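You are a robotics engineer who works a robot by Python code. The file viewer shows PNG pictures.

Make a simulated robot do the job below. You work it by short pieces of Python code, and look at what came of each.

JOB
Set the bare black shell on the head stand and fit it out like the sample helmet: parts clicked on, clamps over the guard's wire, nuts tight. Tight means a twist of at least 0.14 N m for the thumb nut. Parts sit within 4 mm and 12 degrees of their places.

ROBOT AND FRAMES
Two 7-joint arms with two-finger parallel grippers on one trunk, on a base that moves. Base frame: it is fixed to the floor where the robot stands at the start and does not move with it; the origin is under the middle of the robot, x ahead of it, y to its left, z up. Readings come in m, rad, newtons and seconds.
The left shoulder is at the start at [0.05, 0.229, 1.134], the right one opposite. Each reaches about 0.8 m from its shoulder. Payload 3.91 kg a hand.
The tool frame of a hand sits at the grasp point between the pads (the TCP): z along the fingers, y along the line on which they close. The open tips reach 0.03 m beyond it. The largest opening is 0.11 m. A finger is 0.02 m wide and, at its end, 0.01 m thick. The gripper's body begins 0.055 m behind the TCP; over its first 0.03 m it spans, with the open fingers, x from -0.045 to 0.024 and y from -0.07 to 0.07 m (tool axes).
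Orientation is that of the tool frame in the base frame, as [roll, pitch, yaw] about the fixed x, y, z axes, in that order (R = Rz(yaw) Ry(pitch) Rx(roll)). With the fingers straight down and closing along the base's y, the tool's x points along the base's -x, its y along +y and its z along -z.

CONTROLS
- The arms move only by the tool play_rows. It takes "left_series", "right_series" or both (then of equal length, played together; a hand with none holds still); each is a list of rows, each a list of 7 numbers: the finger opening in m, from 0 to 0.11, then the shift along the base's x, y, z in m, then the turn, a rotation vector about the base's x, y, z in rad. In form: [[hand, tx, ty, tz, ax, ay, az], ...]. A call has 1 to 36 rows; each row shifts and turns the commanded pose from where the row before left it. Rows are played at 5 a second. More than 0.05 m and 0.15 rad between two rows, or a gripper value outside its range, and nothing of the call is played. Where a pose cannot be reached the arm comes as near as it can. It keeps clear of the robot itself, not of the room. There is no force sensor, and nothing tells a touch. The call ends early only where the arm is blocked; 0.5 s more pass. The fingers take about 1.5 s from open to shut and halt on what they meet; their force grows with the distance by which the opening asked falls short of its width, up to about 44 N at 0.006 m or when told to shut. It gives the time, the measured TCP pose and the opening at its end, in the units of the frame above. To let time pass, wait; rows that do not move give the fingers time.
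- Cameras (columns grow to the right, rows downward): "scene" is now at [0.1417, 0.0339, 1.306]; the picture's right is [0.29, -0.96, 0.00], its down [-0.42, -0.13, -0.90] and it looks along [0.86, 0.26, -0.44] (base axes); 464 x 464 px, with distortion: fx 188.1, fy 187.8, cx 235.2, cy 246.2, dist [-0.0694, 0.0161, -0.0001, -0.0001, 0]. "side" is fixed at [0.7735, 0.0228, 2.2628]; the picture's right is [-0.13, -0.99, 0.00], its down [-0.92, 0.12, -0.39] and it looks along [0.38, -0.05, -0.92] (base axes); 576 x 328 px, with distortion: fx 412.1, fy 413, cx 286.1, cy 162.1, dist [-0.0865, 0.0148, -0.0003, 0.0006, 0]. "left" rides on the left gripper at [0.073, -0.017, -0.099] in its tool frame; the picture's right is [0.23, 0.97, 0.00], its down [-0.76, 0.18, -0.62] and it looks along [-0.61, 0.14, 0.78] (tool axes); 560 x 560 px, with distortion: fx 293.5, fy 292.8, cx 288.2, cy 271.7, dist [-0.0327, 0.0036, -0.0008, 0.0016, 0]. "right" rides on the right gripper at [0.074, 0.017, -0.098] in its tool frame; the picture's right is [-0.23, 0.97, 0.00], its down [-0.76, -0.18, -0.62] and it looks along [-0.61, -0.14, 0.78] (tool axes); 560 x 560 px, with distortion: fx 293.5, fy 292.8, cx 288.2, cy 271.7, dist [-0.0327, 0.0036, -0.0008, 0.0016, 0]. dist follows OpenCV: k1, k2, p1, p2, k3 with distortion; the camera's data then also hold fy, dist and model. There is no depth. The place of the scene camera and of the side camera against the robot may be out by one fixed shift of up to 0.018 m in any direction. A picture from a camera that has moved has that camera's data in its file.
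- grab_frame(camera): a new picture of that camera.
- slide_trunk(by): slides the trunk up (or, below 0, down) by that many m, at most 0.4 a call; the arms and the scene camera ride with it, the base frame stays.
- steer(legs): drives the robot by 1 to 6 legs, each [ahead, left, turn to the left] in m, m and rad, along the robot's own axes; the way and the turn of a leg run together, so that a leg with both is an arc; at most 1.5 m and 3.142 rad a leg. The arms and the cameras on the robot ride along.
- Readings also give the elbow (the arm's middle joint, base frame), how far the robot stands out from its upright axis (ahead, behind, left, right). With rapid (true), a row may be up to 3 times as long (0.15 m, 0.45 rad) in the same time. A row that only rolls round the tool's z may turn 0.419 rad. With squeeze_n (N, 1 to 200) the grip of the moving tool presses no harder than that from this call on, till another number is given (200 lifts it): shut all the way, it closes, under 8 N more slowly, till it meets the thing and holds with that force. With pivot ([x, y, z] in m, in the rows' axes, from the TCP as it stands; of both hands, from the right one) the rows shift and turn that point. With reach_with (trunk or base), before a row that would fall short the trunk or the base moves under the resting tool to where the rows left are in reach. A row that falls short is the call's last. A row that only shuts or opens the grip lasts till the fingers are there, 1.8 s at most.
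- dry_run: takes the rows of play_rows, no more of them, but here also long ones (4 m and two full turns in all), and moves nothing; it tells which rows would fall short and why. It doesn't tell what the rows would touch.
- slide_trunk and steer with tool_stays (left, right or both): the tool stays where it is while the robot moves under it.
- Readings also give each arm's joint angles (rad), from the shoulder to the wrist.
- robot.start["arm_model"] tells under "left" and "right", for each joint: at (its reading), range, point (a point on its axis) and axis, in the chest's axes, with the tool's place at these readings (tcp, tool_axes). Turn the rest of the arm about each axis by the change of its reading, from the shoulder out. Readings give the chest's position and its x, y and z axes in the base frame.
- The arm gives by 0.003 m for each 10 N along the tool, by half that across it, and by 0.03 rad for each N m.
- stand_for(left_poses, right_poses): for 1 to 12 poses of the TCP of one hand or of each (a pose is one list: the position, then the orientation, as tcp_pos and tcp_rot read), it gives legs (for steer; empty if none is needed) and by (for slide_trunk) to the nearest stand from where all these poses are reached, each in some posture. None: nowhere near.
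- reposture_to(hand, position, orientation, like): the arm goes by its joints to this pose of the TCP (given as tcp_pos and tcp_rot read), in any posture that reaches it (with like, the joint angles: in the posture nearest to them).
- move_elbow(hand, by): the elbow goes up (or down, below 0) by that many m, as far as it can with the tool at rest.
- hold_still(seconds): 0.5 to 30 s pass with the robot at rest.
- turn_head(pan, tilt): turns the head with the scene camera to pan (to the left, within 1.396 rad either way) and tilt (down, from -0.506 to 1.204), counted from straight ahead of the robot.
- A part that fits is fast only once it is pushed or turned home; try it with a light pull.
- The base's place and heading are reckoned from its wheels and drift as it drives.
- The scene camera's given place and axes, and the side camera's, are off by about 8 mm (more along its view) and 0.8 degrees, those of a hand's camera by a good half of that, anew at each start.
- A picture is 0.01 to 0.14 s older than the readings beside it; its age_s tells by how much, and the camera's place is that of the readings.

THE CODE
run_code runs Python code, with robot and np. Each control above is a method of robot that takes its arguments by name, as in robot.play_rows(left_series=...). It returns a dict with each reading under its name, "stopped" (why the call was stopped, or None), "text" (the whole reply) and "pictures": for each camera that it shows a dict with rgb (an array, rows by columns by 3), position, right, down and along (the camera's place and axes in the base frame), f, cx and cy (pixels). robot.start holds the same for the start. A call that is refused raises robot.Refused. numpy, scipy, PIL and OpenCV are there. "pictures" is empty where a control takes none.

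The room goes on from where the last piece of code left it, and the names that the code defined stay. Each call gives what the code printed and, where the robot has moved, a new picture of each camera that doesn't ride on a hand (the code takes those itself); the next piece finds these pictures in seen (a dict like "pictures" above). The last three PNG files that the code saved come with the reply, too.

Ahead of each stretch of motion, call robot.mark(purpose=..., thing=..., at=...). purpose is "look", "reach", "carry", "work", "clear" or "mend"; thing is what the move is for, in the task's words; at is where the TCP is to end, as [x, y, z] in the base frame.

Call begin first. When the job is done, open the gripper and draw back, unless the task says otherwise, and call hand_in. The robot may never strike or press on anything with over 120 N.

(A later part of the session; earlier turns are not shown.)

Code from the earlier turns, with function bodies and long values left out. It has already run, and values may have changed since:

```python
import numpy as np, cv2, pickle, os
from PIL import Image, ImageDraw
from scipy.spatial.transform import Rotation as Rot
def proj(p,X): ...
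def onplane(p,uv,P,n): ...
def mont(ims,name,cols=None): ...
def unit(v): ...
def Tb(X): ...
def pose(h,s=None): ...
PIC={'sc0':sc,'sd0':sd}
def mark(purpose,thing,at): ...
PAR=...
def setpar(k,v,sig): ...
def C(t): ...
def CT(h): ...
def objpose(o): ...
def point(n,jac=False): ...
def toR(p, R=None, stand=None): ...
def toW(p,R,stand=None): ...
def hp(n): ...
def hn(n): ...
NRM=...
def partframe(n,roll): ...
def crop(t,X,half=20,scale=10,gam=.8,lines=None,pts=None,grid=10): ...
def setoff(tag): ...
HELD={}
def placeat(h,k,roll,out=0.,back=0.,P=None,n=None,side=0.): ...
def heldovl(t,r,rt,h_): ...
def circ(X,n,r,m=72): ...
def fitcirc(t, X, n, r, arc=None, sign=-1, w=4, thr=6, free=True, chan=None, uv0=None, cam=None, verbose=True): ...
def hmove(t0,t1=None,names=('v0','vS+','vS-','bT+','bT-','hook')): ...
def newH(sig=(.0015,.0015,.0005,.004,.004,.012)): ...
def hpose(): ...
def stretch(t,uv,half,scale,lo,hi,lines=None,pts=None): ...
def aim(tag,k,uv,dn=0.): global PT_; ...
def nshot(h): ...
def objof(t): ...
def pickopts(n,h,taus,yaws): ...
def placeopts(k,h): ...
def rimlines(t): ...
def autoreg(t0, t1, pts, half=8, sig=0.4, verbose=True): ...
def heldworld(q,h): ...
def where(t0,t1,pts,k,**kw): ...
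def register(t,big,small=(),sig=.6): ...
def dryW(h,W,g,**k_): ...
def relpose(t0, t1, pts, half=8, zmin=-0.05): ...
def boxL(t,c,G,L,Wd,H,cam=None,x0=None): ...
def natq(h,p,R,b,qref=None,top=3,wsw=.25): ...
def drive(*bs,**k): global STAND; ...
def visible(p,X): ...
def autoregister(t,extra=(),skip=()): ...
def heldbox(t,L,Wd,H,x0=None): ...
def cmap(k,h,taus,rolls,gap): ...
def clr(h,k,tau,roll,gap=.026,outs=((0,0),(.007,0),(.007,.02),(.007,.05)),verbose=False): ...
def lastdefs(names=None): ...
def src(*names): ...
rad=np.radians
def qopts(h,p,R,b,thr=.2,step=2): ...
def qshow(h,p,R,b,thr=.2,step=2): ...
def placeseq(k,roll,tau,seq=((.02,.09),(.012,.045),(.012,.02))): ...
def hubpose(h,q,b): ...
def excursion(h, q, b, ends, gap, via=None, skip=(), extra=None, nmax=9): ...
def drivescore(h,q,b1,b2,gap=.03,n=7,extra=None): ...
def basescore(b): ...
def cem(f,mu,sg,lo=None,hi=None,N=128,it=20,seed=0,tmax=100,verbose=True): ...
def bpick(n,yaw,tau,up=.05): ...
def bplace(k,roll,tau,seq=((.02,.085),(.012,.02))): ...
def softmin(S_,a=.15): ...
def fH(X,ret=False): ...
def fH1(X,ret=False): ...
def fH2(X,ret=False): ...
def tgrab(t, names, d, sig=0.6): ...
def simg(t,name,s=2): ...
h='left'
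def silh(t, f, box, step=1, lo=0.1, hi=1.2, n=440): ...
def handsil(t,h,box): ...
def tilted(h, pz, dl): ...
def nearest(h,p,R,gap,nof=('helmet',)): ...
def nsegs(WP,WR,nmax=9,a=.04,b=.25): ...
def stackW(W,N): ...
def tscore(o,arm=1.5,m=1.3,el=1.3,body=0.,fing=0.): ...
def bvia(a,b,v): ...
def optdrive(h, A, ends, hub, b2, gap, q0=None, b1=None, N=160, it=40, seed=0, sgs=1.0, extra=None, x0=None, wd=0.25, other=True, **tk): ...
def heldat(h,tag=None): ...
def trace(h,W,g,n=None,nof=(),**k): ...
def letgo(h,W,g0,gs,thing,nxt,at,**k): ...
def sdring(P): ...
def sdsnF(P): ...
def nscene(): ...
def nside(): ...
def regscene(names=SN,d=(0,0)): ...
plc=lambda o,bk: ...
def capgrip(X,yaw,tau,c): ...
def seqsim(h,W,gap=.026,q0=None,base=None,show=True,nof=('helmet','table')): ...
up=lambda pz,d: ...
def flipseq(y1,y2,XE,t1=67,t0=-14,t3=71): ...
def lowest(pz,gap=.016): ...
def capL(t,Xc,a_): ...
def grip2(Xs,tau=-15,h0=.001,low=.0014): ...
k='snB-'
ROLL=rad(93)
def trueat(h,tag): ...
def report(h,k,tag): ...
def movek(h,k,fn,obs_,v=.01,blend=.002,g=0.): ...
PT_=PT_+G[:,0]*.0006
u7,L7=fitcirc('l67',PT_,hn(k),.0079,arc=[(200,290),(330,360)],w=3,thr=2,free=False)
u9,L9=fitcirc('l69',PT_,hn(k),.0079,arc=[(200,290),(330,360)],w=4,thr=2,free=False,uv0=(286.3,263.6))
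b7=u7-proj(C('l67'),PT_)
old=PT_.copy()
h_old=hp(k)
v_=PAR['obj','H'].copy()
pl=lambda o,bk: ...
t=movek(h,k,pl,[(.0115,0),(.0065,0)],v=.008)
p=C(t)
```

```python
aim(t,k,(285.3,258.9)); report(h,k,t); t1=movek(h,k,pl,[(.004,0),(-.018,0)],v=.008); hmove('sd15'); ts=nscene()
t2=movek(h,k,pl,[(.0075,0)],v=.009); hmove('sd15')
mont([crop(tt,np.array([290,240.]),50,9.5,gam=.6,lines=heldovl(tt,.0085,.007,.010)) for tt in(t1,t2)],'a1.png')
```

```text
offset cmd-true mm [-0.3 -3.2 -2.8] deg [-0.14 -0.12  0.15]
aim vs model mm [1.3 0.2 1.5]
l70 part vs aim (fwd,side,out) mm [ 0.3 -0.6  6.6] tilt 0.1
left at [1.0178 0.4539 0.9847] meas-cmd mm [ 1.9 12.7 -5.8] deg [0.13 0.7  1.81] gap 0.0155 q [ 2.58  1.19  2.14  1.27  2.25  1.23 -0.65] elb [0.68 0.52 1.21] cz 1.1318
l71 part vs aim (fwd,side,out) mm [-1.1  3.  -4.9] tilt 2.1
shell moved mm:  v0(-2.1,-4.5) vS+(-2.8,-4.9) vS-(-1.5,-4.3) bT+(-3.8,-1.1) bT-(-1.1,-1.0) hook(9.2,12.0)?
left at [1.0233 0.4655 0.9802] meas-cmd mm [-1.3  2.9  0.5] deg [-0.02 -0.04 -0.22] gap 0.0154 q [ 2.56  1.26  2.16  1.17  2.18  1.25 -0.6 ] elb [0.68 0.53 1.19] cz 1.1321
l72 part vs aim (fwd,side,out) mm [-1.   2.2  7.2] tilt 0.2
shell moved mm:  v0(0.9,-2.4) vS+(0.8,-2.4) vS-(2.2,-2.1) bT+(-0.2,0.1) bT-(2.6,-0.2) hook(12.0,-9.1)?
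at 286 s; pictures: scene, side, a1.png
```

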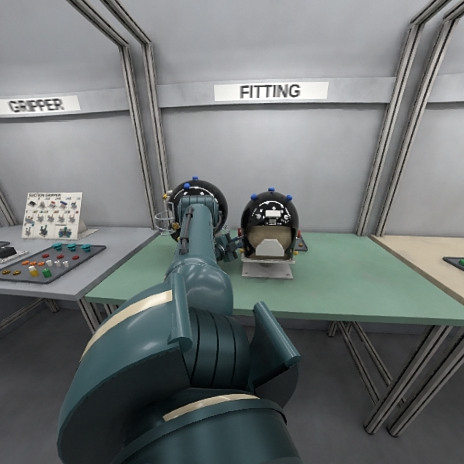

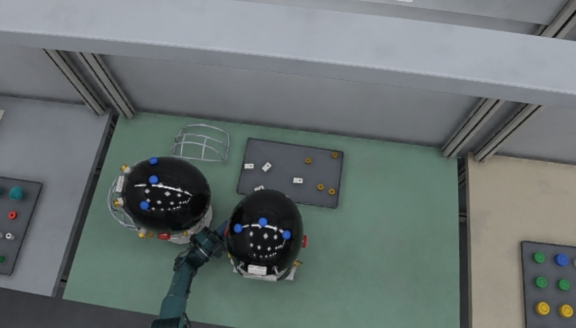

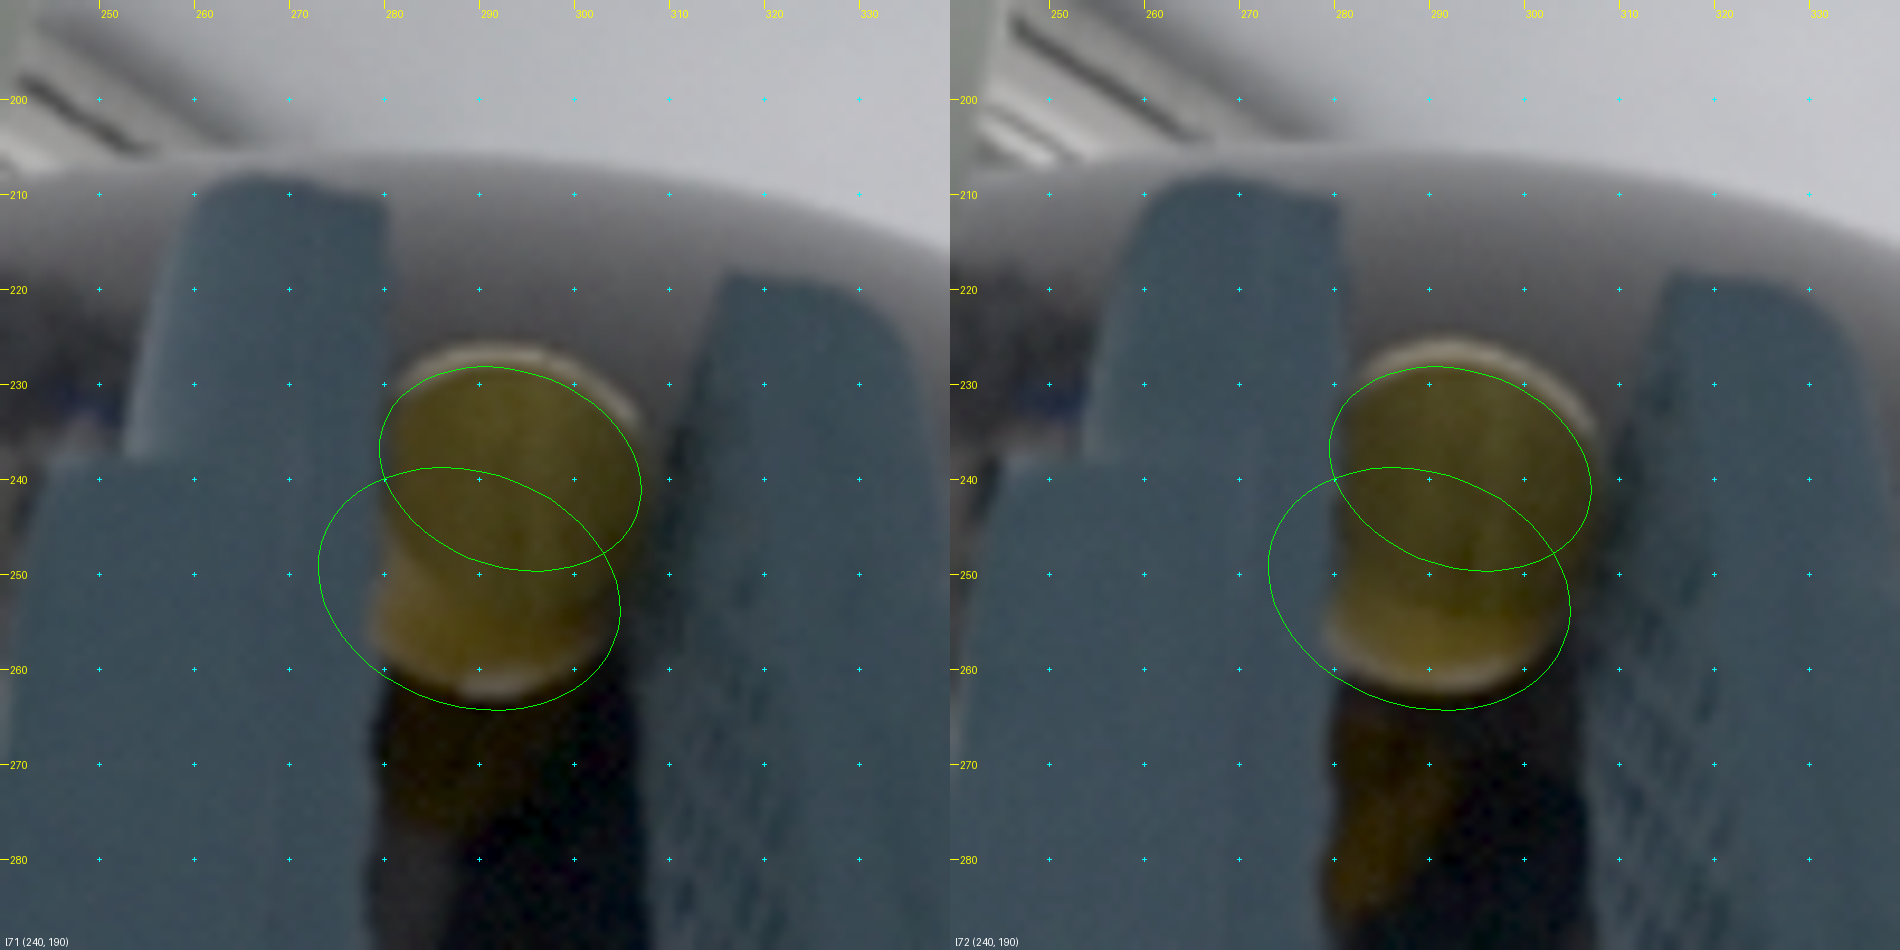

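```python
def studL(t,k,n=None,L=.0052,rp=.0028,uv=None):
    o=objof(t); tt,Rr=objpose(o); X=point(o+':'+k); s=-1 if k[-1]=='-' else 1; n=Rr@(unit(NRM[k.rstrip('+-')] if n is None else n)*[1,s,1]); p=C(t); d=0 if uv is None else np.array(uv)-proj(p,X)
    return [proj(p,circ(X,n,.008))+d,proj(p,circ(X-n*.0017,n,.008))+d,proj(p,circ(X+n*L,n,rp))+d,proj(p,np.array([X,X+n*.015]))+d],proj(p,X)
ims=[]
for tt in('l35','l43','l44','l51','l52','l65'):
    try: L_,uv=studL(tt,'snB-')
    except Exception as e: print(tt,e); continue
    ims.append(crop(tt,uv.round(),17,18,gam=.6,lines=L_))
mont(ims[:3],'a1.png'); mont(ims[3:],'a2.png'); print(unit(PAR['m','snBt']-PAR['m','snB']))
```

```text
l44 ('obj', None)
[-0.46    0.8136 -0.3557]
at 286 s; pictures: a1.png, a2.png
```

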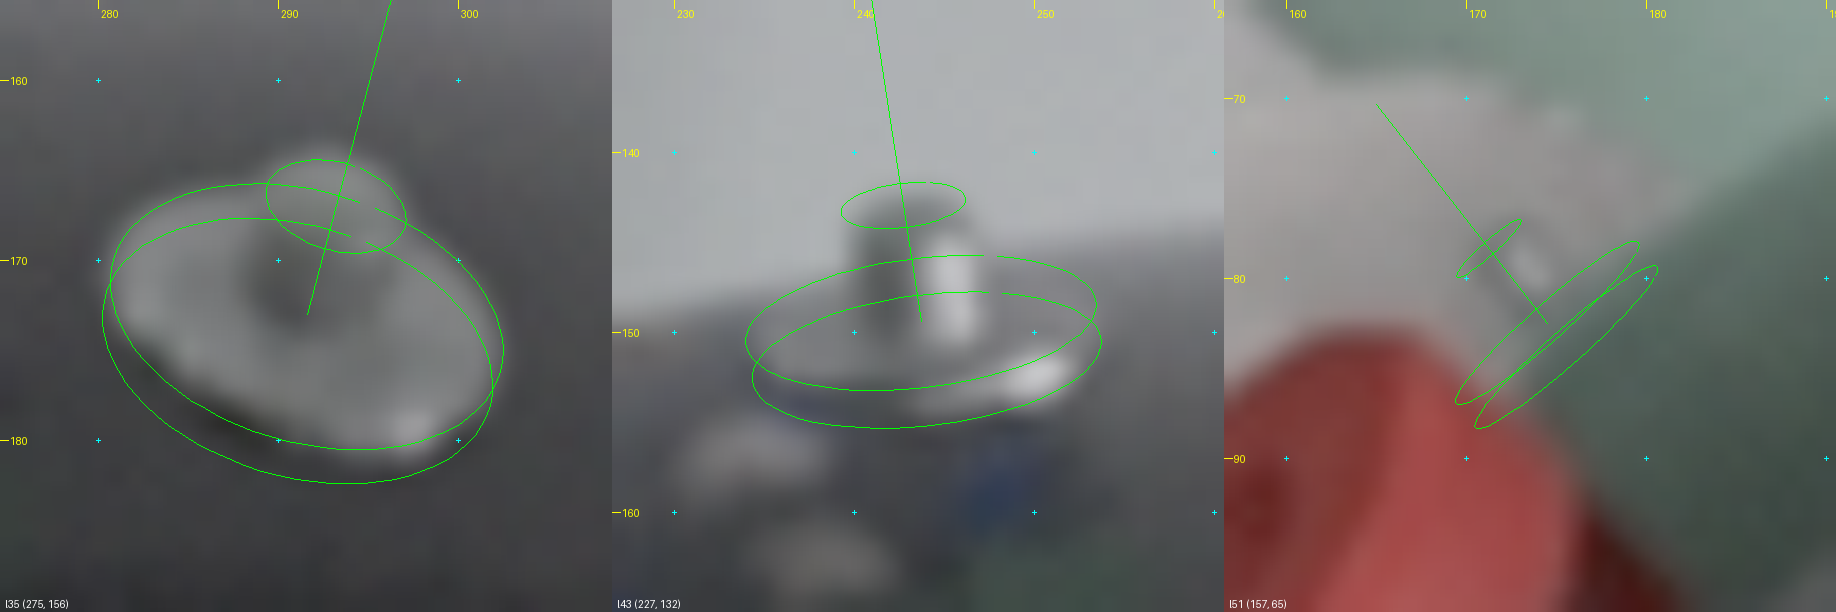

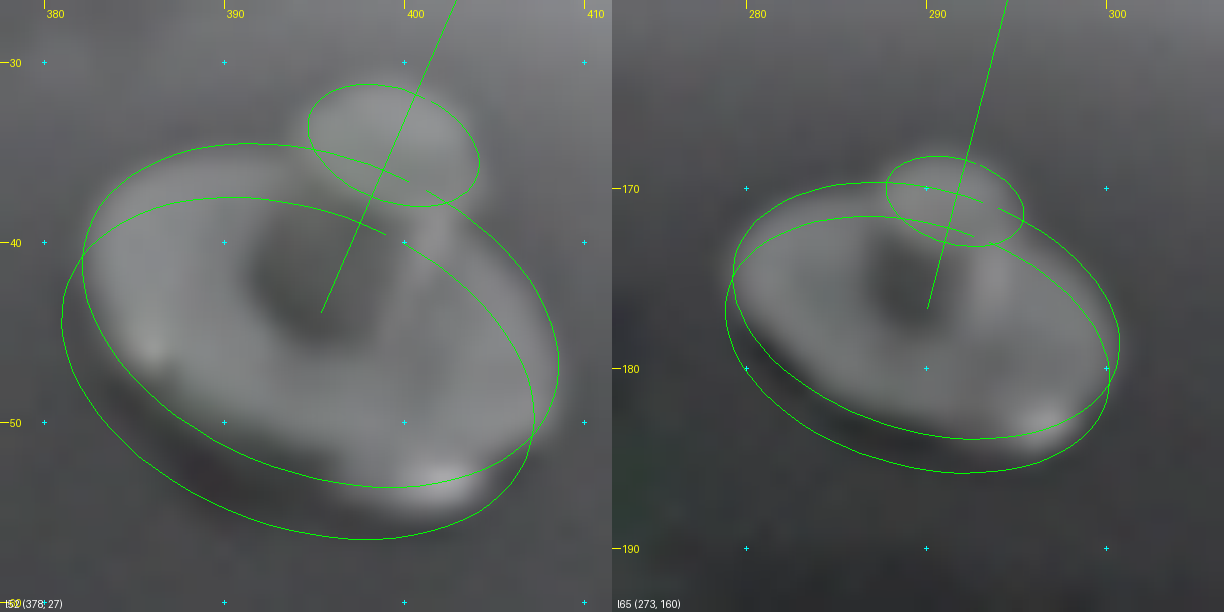

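```python
c_,F_=HELD[h]; top=c_+F_[:,2]*.009; HELD0=(c_.copy(),F_.copy())
def sethold(dl,dx=0.,dz=0.):
    n_=Rot.from_rotvec([0,dl,0]).as_matrix()@HELD0[1][:,2]; HELD[h]=(top+[dx,0,dz]-n_*.009,np.c_[np.cross([0,-1.,0],n_),[0,-1.,0],n_]); return n_
def heldcap(t):
    q=CT(PIC[t]['cam']); c,F=HELD[PIC[t]['cam']]; return [proj(q,circ(c+F[:,2]*d,F[:,2],r_)) for d,r_ in((0,.0085),(.0075,.0085),(.010,.007))]
ims=[]
for dl in (10,14,18):
    n_=sethold(rad(dl)); print(dl,n_.round(2),(HELD[h][0]*1e3).round(1)); ims.append(stretch('l72',np.array([291,244.]),24,13,10,130,lines=heldcap('l72')))
mont(ims,'a1.png'); HELD[h]=HELD0
t=movek(h,k,pl,[(.0085,.02)],v=.015); p=C(t); hmove('sd15'); mont([stretch(t,np.array([290,235.]),34,14,10,150)],'a2.png')
```

```text
10 [ 0.9   0.   -0.43] [-10.3  -0.2  28.8]
14 [ 0.87  0.   -0.49] [-10.   -0.2  29.3]
18 [ 0.84  0.   -0.55] [-9.7 -0.2 29.9]
left at [1.0058 0.4722 0.9818] meas-cmd mm [-0.8  0.9  1.5] deg [-0.05 -0.09 -0.2 ] gap 0.0154 q [ 2.58  1.22  2.08  1.26  2.22  1.32 -0.61] elb [0.68 0.52 1.2 ] cz 1.1321
l73 part vs aim (fwd,side,out) mm [-20.7   1.5   7.1] tilt 0.2
shell moved mm:  v0(0.9,-2.4) vS+(0.6,-2.4) vS-(2.2,-2.3) bT+(-0.1,0.1) bT-(2.5,-0.0) hook(12.0,-9.1)?
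at 287 s; pictures: scene, side, a1.png, a2.png
```

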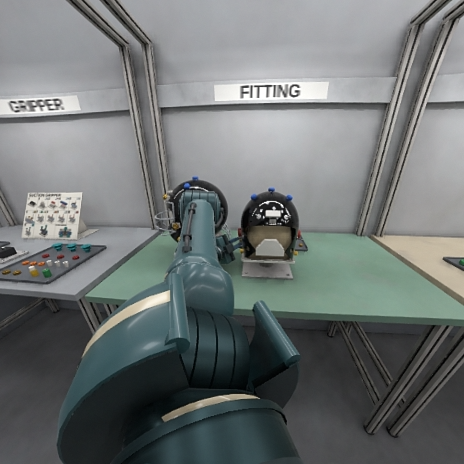

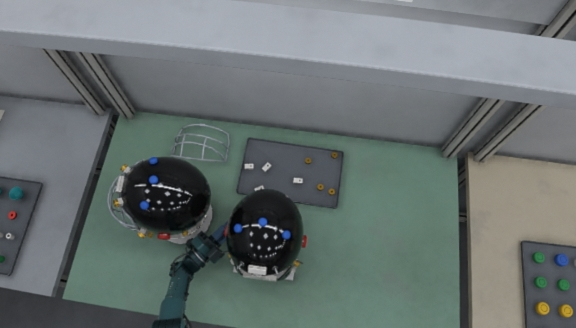

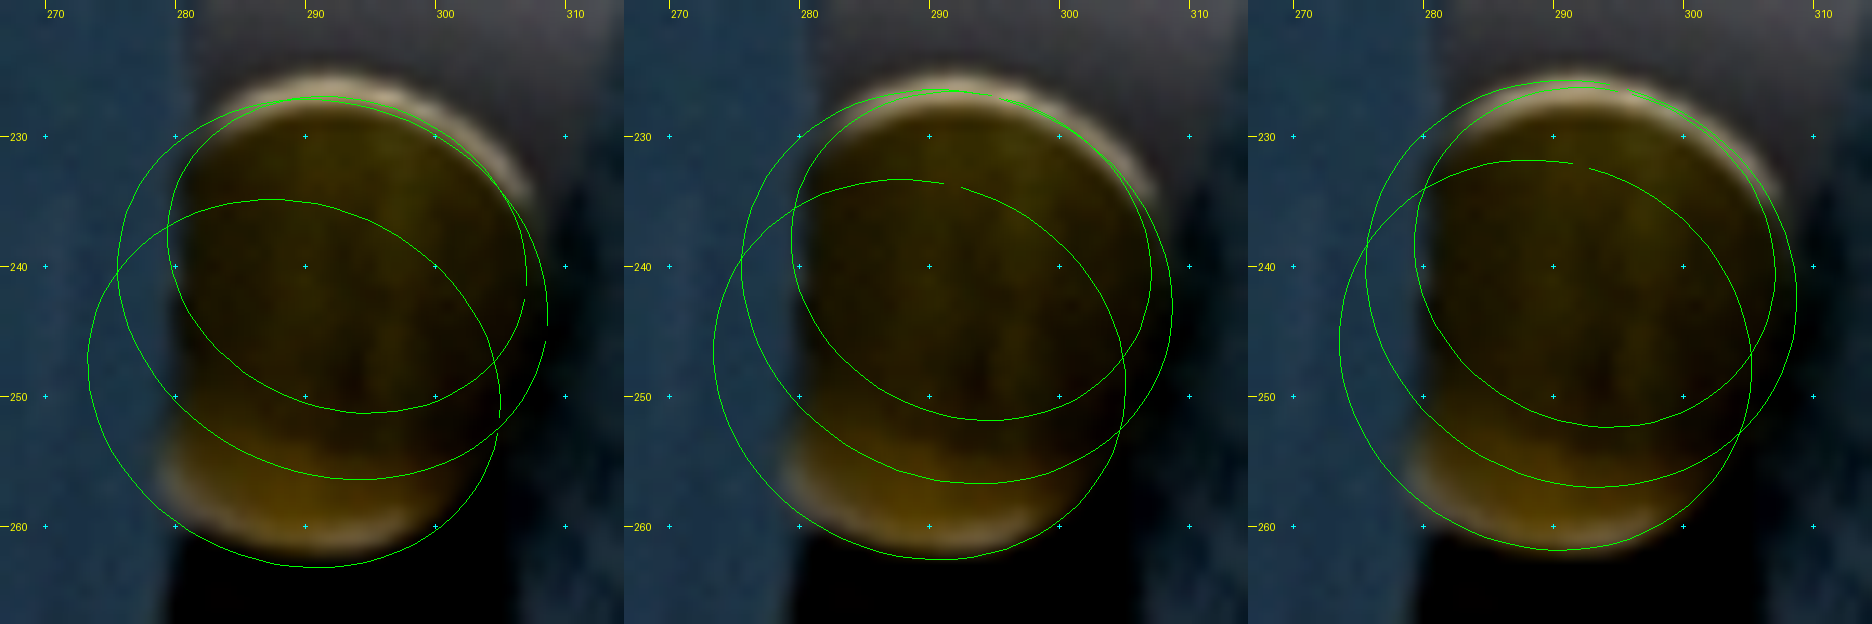

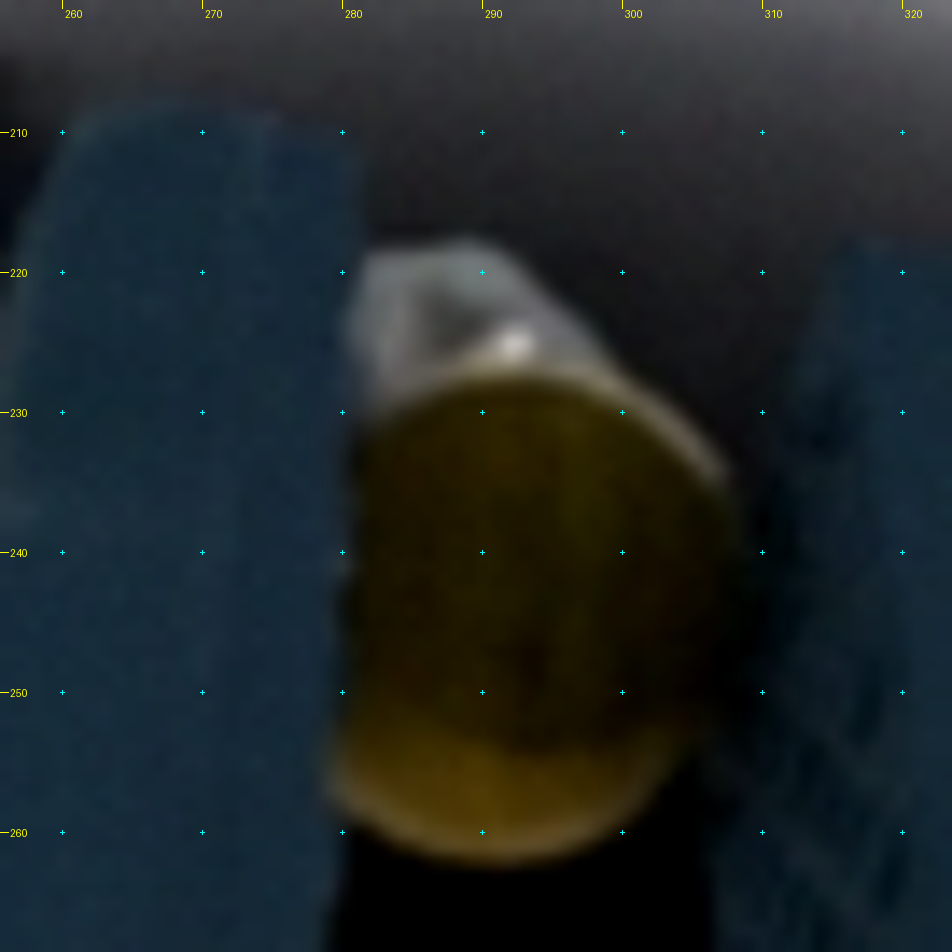

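```python
for n in ['placeat','aim','movek','report','setoff','sethold','heldcap','newH','hmove','tilted']:
    try:
        src(n)
    except Exception as e:
        print(n,e)
```

```text
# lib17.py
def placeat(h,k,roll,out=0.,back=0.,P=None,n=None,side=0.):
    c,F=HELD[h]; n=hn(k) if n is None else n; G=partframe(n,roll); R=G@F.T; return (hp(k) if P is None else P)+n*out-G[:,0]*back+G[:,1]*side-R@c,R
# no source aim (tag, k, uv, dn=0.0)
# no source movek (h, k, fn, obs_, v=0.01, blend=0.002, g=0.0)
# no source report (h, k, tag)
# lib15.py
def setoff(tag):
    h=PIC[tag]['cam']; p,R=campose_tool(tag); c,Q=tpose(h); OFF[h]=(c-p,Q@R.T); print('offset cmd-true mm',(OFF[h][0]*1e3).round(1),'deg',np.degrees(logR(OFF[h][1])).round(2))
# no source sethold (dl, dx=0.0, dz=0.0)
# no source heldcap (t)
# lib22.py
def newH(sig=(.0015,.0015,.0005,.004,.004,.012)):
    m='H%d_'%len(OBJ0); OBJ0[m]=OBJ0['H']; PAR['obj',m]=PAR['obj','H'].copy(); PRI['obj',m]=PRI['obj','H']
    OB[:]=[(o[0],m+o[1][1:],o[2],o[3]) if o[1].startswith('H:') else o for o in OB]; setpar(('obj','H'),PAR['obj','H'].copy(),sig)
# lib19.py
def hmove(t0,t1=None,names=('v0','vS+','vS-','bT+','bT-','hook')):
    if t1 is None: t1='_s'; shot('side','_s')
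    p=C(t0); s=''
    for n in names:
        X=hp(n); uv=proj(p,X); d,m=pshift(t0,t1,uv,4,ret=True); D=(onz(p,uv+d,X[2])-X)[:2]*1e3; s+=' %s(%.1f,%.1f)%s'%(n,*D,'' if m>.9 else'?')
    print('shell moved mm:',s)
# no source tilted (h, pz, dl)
at 287 s; pictures: none, as the robot has not moved
```

```python
import os
for n in ['crop','stretch','mont','save','partframe','cz','run','tpose','nshot']:
    src(n)
t=nshot('left'); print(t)
simg(t,'a.png',2)
print(HELD['left'],HELD0, top, ROLL, PT_, hp('snB-'), hn('snB-'))
```

```text
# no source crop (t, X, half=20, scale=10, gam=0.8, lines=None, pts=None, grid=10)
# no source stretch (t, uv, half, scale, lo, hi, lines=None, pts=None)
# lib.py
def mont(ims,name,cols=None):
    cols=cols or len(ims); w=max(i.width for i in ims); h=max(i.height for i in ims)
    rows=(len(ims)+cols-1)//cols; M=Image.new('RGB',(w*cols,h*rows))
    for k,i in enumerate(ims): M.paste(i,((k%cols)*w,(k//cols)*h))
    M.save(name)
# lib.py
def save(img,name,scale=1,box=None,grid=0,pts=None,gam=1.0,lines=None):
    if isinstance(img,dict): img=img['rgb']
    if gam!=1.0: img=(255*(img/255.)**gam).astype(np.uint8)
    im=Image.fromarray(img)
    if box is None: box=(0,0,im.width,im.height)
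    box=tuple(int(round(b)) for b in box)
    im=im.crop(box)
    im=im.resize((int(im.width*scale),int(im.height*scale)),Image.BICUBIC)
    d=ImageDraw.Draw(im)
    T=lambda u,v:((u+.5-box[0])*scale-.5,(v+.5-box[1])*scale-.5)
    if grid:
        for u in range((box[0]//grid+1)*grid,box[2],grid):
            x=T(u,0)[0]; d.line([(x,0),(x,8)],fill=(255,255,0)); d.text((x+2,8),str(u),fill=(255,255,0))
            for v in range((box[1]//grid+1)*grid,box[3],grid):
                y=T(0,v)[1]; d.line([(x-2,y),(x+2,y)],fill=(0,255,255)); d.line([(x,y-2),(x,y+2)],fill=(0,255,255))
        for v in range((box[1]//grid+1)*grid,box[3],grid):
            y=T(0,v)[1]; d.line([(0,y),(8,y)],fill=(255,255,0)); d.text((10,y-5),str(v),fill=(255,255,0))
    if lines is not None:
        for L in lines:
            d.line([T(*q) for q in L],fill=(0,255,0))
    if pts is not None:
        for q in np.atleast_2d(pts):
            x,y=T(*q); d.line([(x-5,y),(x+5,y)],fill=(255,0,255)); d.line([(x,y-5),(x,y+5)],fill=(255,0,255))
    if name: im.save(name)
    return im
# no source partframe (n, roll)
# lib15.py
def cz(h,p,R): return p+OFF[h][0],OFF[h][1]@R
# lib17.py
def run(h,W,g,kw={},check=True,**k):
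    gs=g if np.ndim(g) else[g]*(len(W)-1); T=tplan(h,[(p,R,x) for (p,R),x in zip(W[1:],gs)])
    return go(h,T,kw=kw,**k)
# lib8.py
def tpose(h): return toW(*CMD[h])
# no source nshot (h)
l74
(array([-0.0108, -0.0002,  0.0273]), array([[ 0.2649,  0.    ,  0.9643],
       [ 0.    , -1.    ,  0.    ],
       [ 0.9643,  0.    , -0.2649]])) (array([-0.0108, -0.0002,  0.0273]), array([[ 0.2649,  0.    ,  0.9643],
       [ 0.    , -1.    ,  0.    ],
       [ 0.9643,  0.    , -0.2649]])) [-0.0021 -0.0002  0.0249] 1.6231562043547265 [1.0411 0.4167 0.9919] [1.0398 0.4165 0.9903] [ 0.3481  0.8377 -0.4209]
at 287 s; pictures: a.png
```

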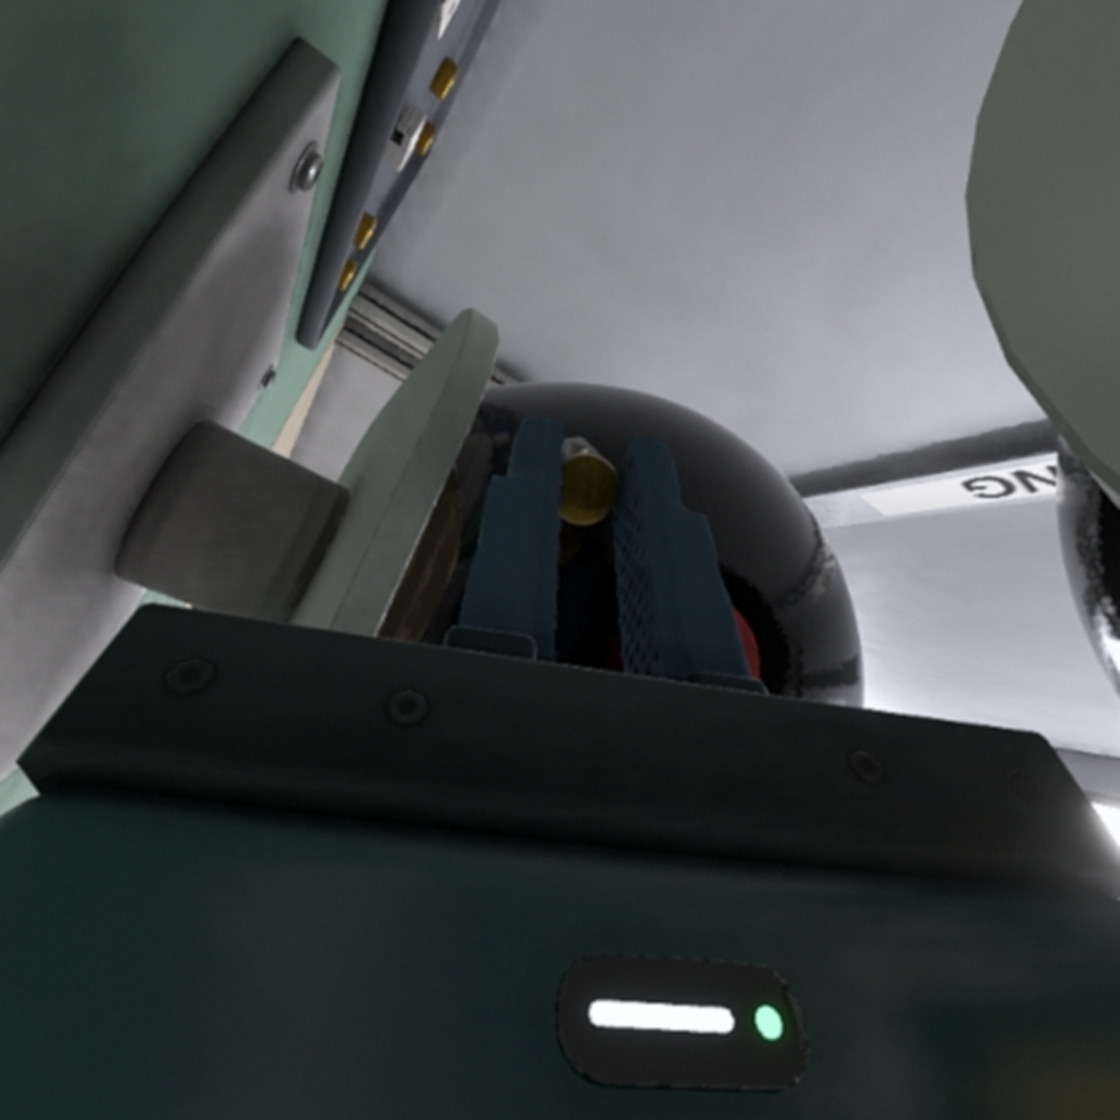

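```python
ims=[]
for t in ['l60','l62','l64','l66','l68','l69','l70','l71','l72','l73','l74']:
    if t in PIC:
        im=stretch(t,(293,245),36,5,0,140)
        ImageDraw.Draw(im).text((5,340),t,fill=(255,255,255))
        ims.append(im)
mont(ims,'a.png',4)
for i in range(55,75):
    t='l%d'%i
    if t in PIC:
        try: report('left','snB-',t)
        except Exception as e: print(t,e)
```

```text
l55 part vs aim (fwd,side,out) mm [-111.4   26.9  -23.5] tilt 19.7
l56 part vs aim (fwd,side,out) mm [-231.1   39.8  115.7] tilt 144.6
l57 part vs aim (fwd,side,out) mm [-228.8   66.1  128.5] tilt 144.2
l58 part vs aim (fwd,side,out) mm [-228.7   66.   128.6] tilt 144.2
l59 part vs aim (fwd,side,out) mm [-250.    76.   113.7] tilt 120.6
l60 part vs aim (fwd,side,out) mm [-253.6   79.7  115.1] tilt 120.7
l61 part vs aim (fwd,side,out) mm [-253.8   79.7  114.6] tilt 120.9
l62 part vs aim (fwd,side,out) mm [-254.1   71.9  113.1] tilt 136.3
l63 part vs aim (fwd,side,out) mm [-254.9   74.2  117. ] tilt 136.0
l64 part vs aim (fwd,side,out) mm [-216.9   91.8  -52.3] tilt 58.0
l65 part vs aim (fwd,side,out) mm [-80.7  -0.5  16.2] tilt 1.6
l66 part vs aim (fwd,side,out) mm [-26.7  -0.5   8. ] tilt 1.2
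l67 part vs aim (fwd,side,out) mm [2.2 2.9 6.8] tilt 1.0
l68 part vs aim (fwd,side,out) mm [ 1.1  2.9 -3.6] tilt 0.2
l69 part vs aim (fwd,side,out) mm [1.5 1.9 8.2] tilt 1.6
l70 part vs aim (fwd,side,out) mm [ 0.3 -0.6  6.6] tilt 0.1
l71 part vs aim (fwd,side,out) mm [-1.1  3.  -4.9] tilt 2.1
l72 part vs aim (fwd,side,out) mm [-1.   2.2  7.2] tilt 0.2
l73 part vs aim (fwd,side,out) mm [-20.7   1.5   7.1] tilt 0.2
l74 part vs aim (fwd,side,out) mm [-20.7   1.5   7.1] tilt 0.2
at 287 s; pictures: a.png
```

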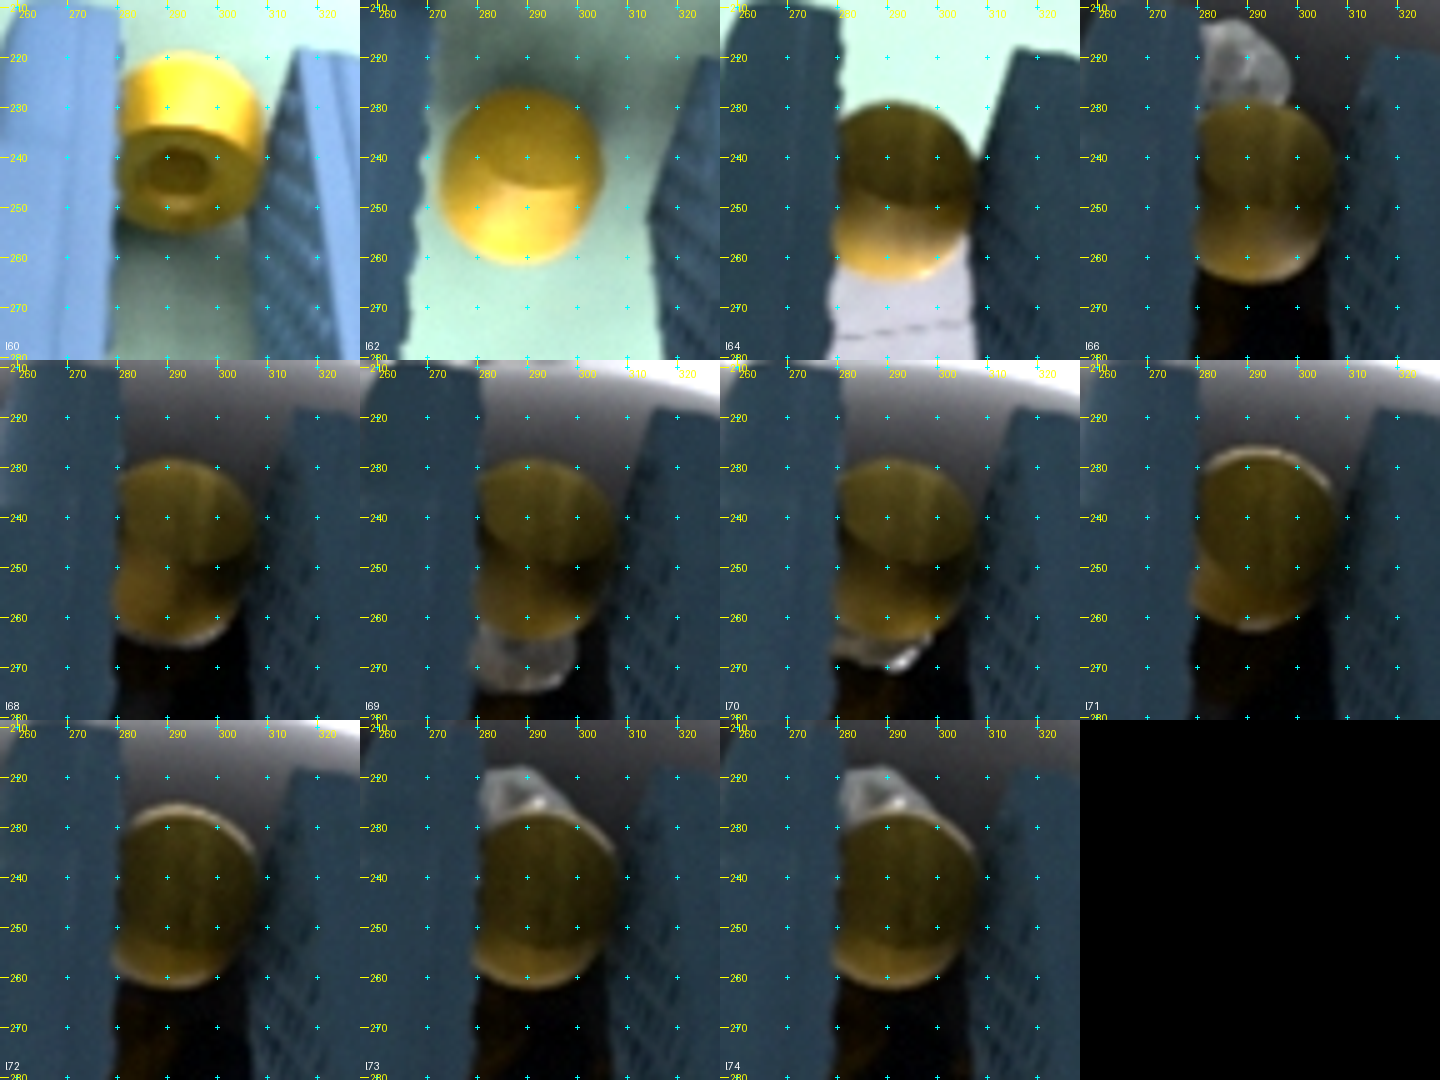

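```python
h='left';k='snB-'
def studl(t,P,n,r=.008,rp=.0028,hh=.0052):
    p=C(t); return [proj(p,circ(P,n,r)),proj(p,circ(P+n*hh,n,rp)),proj(p,circ(P,n,rp))]
ims=[]
for t,uv in [('l66',(286.3,222.5)),('l74',(287,228.5))]:
    P=onplane(C(t),uv,hp(k),hn(k)); print(t,((P-hp(k))*1e3).round(1),(partframe(hn(k),ROLL).T@(P-hp(k))*1e3).round(1))
    ims.append(stretch(t,(290,232),28,10,0,140)); ims.append(stretch(t,(290,232),28,10,0,140,lines=studl(t,P,hn(k))))
mont(ims,'a.png',2)
hmove('sd15')
print((partframe(hn(k),ROLL)).round(3))
```

```text
l66 [ 2.2 -0.8  0.2] [ 2.3 -0.4 -0. ]
l74 [ 2.8 -1.6 -0.9] [3.3 0.8 0. ]
shell moved mm:  v0(0.9,-2.4) vS+(0.7,-2.4) vS-(2.2,-2.2) bT+(-0.1,0.1) bT-(2.6,-0.2) hook(12.0,-9.1)?
[[ 0.914 -0.21   0.348]
 [-0.404 -0.368  0.838]
 [-0.047 -0.906 -0.421]]
at 287 s; pictures: a.png
```

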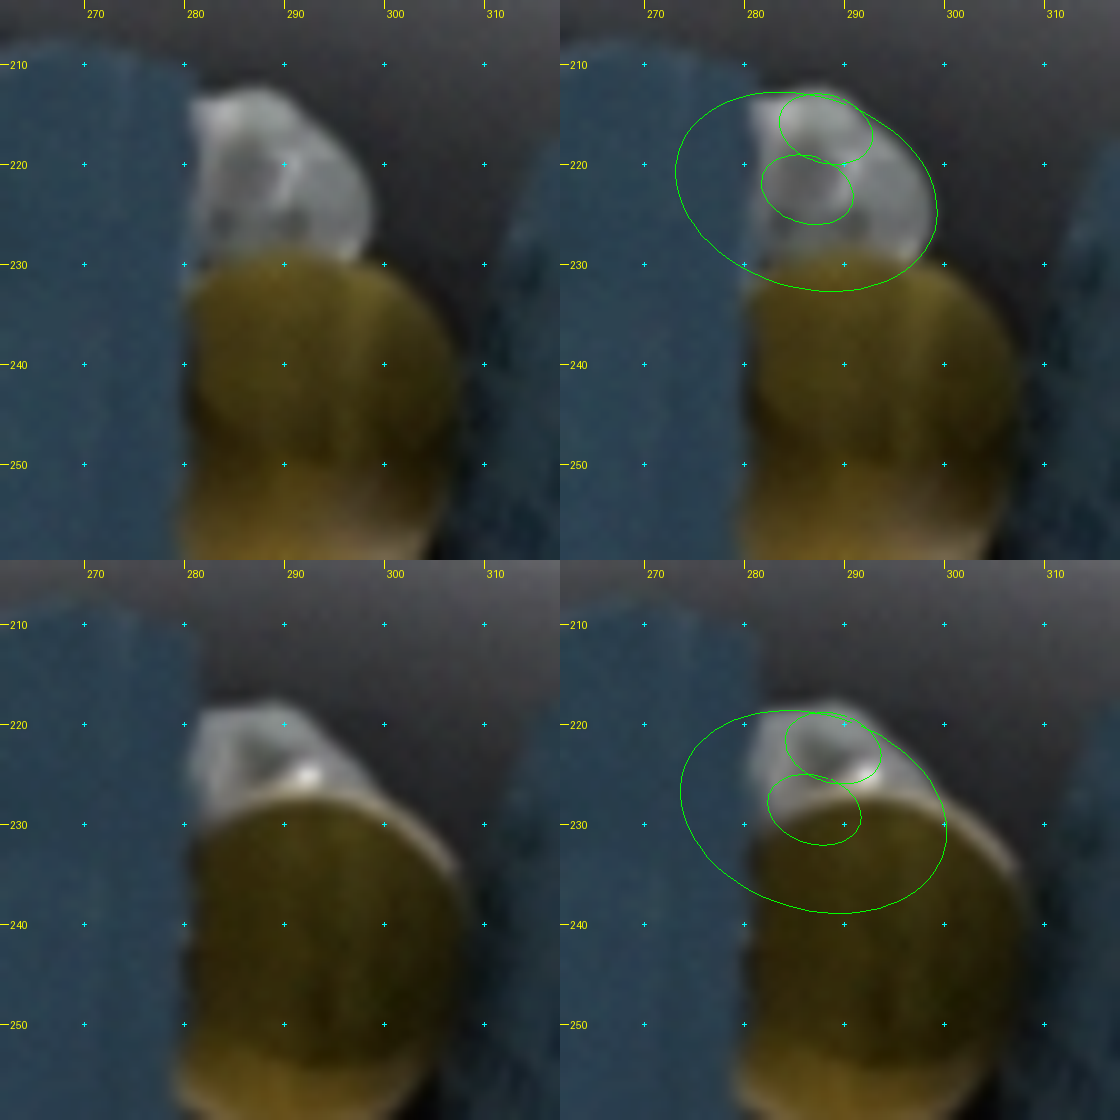

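```python
ims=[]
HELD[h]=HELD0; ims.append(stretch('l69',(293,245),28,8,0,120,lines=heldcap('l69')))
for dl in (16,20,24):
    sethold(rad(dl)); print(dl,HELD[h][0]); ims.append(stretch('l74',(293,245),28,8,0,120,lines=heldcap('l74')))
HELD[h]=HELD0
for t in ['l67','l69','l70','l72']:
    ims.append(stretch(t,(293,275),28,8,0,40))
mont(ims,'a.png',4)
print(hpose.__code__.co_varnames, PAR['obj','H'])
```

```text
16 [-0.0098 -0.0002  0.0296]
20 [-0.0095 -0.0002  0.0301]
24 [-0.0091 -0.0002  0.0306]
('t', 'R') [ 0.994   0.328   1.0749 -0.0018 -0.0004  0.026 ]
at 287 s; pictures: a.png
```

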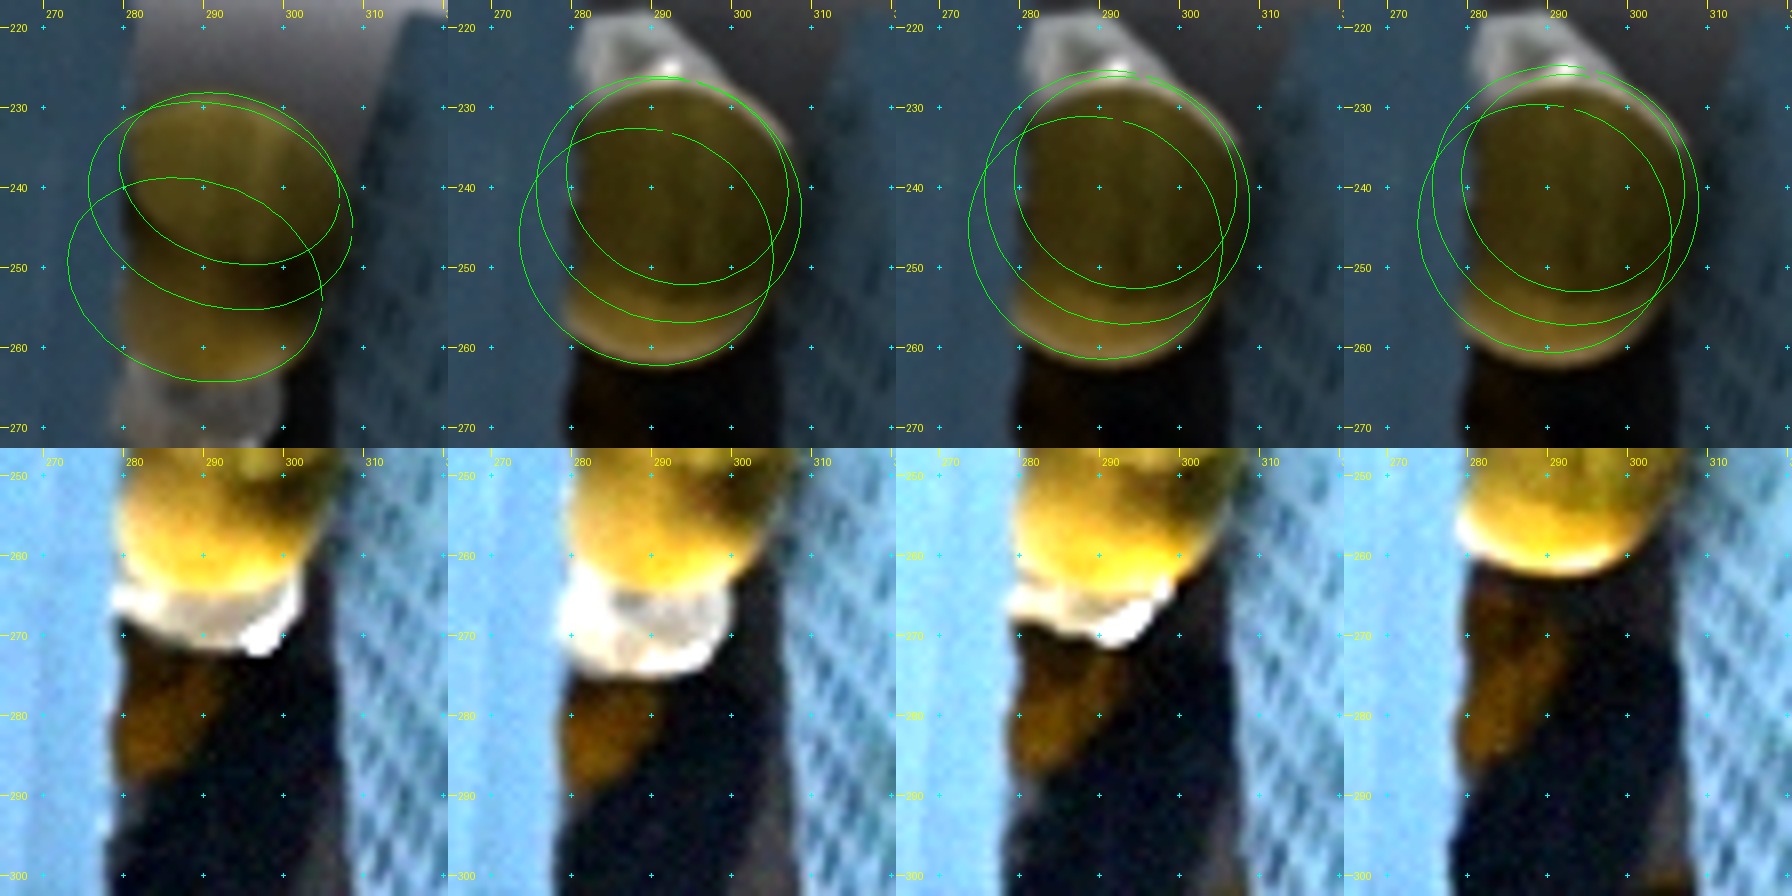

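```python
HELD[h]=(np.array([-.0097,-.0002,.0296]),HELD0[1])
PT0=PT_.copy()
setoff('l74'); PT_=onplane(C('l74'),(287.5,227.6),hp(k)-hn(k)*.001,hn(k)); G=partframe(hn(k),ROLL); print((G.T@(PT_-PT0)*1e3).round(1))
pl=lambda o,bk,sd=0.:placeat(h,k,ROLL,o,bk,P=PT_,side=sd)
for o,bk in [(.0075,.003),(.0025,-.002),(-.005,-.002)]:
    print(nearest(h,*pl(o,bk),.0154))
mark('work','yellow snap cap',toR(pl(0,0)[0]))
t=movek(h,k,pl,[(.0085,.003)],v=.02)
mont([stretch(t,(293,255),36,8,0,140,lines=studl(t,PT_,hn(k))),stretch(t,(293,265),36,8,0,50)],'a.png')
```

```text
offset cmd-true mm [ 1.3 -1.8 -1.9] deg [0.01 0.1  0.21]
[ 4.   2.1 -1. ]
{'table': (24.9, [81, -17, -108]), 'sample': (13.5, [24, 61, -55]), 'helmet': (10.2, [-45, -22, -57])}
{'table': (26.8, [81, -17, -108]), 'sample': (16.0, [81, -17, -108]), 'helmet': (6.1, [-45, -22, -77])}
{'table': (30.0, [81, -17, -108]), 'sample': (20.1, [81, -17, -108]), 'helmet': (0.4, [-45, -22, -77])}
left at [1.0228 0.4643 0.979 ] meas-cmd mm [-1.2  0.8  0. ] deg [-0.16 -0.27 -0.29] gap 0.0154 q [ 2.56  1.26  2.16  1.17  2.18  1.25 -0.6 ] elb [0.68 0.53 1.19] cz 1.1321
l75 part vs aim (fwd,side,out) mm [-2.6  0.9  8.2] tilt 0.2
at 288 s; pictures: scene, side, a.png
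```

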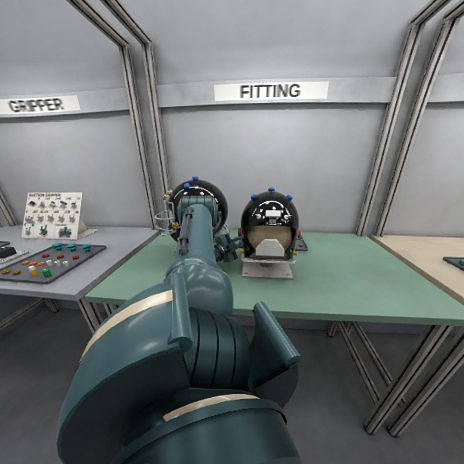

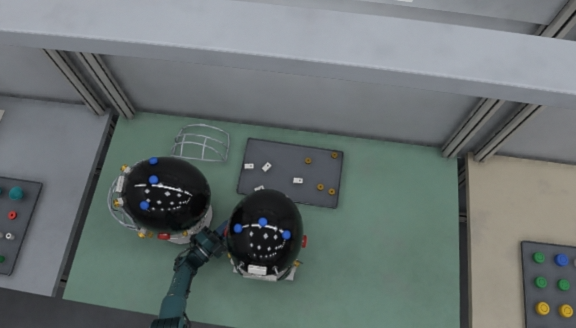

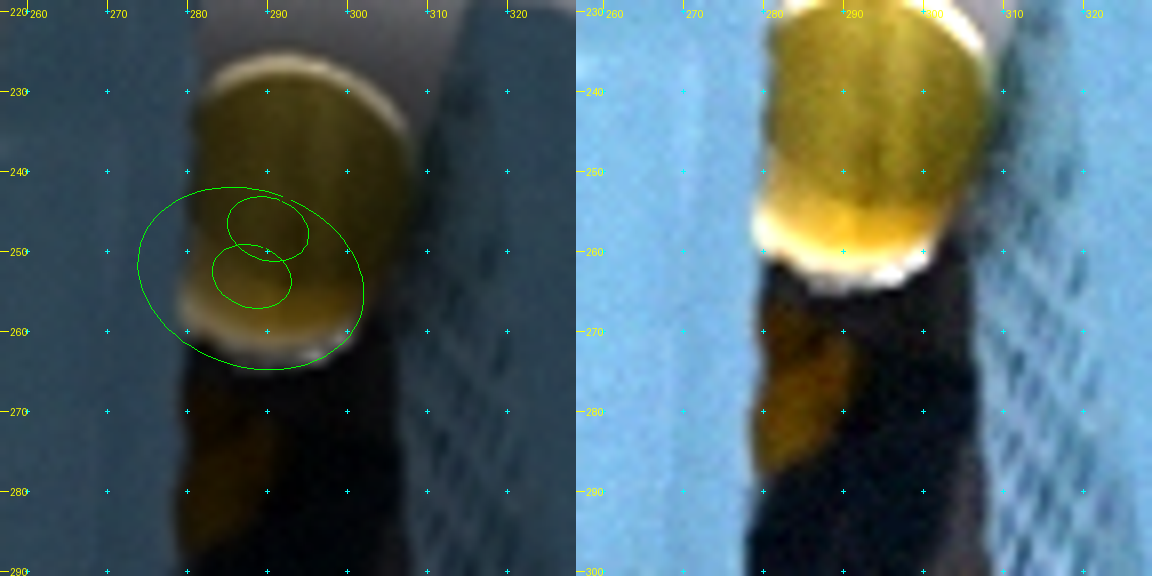

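```python
setoff(t)
t=movek(h,k,pl,[(.0035,.002,-.0003),(.002,-.0015,-.0003)],v=.008)
mont([stretch(t,(293,255),36,8,0,140,lines=studl(t,PT_,hn(k))),stretch(t,(293,265),36,8,0,50)],'a.png'); hmove('sd15')
```

```text
offset cmd-true mm [ 1.1 -1.  -1.1] deg [0.2  0.26 0.25]
left at [1.027  0.457  0.9824] meas-cmd mm [ 1.2 -0.1 -0.2] deg [ 0.16  0.02 -0.24] gap 0.0154 q [ 2.56  1.24  2.17  1.18  2.18  1.22 -0.6 ] elb [0.68 0.53 1.19] cz 1.1321
l76 part vs aim (fwd,side,out) mm [2.8 0.1 3.2] tilt 0.3
shell moved mm:  v0(0.9,-2.4) vS+(0.8,-2.4) vS-(2.2,-2.2) bT+(-0.1,0.1) bT-(2.6,-0.2) hook(12.0,-9.1)?
at 288 s; pictures: scene, side, a.png
```

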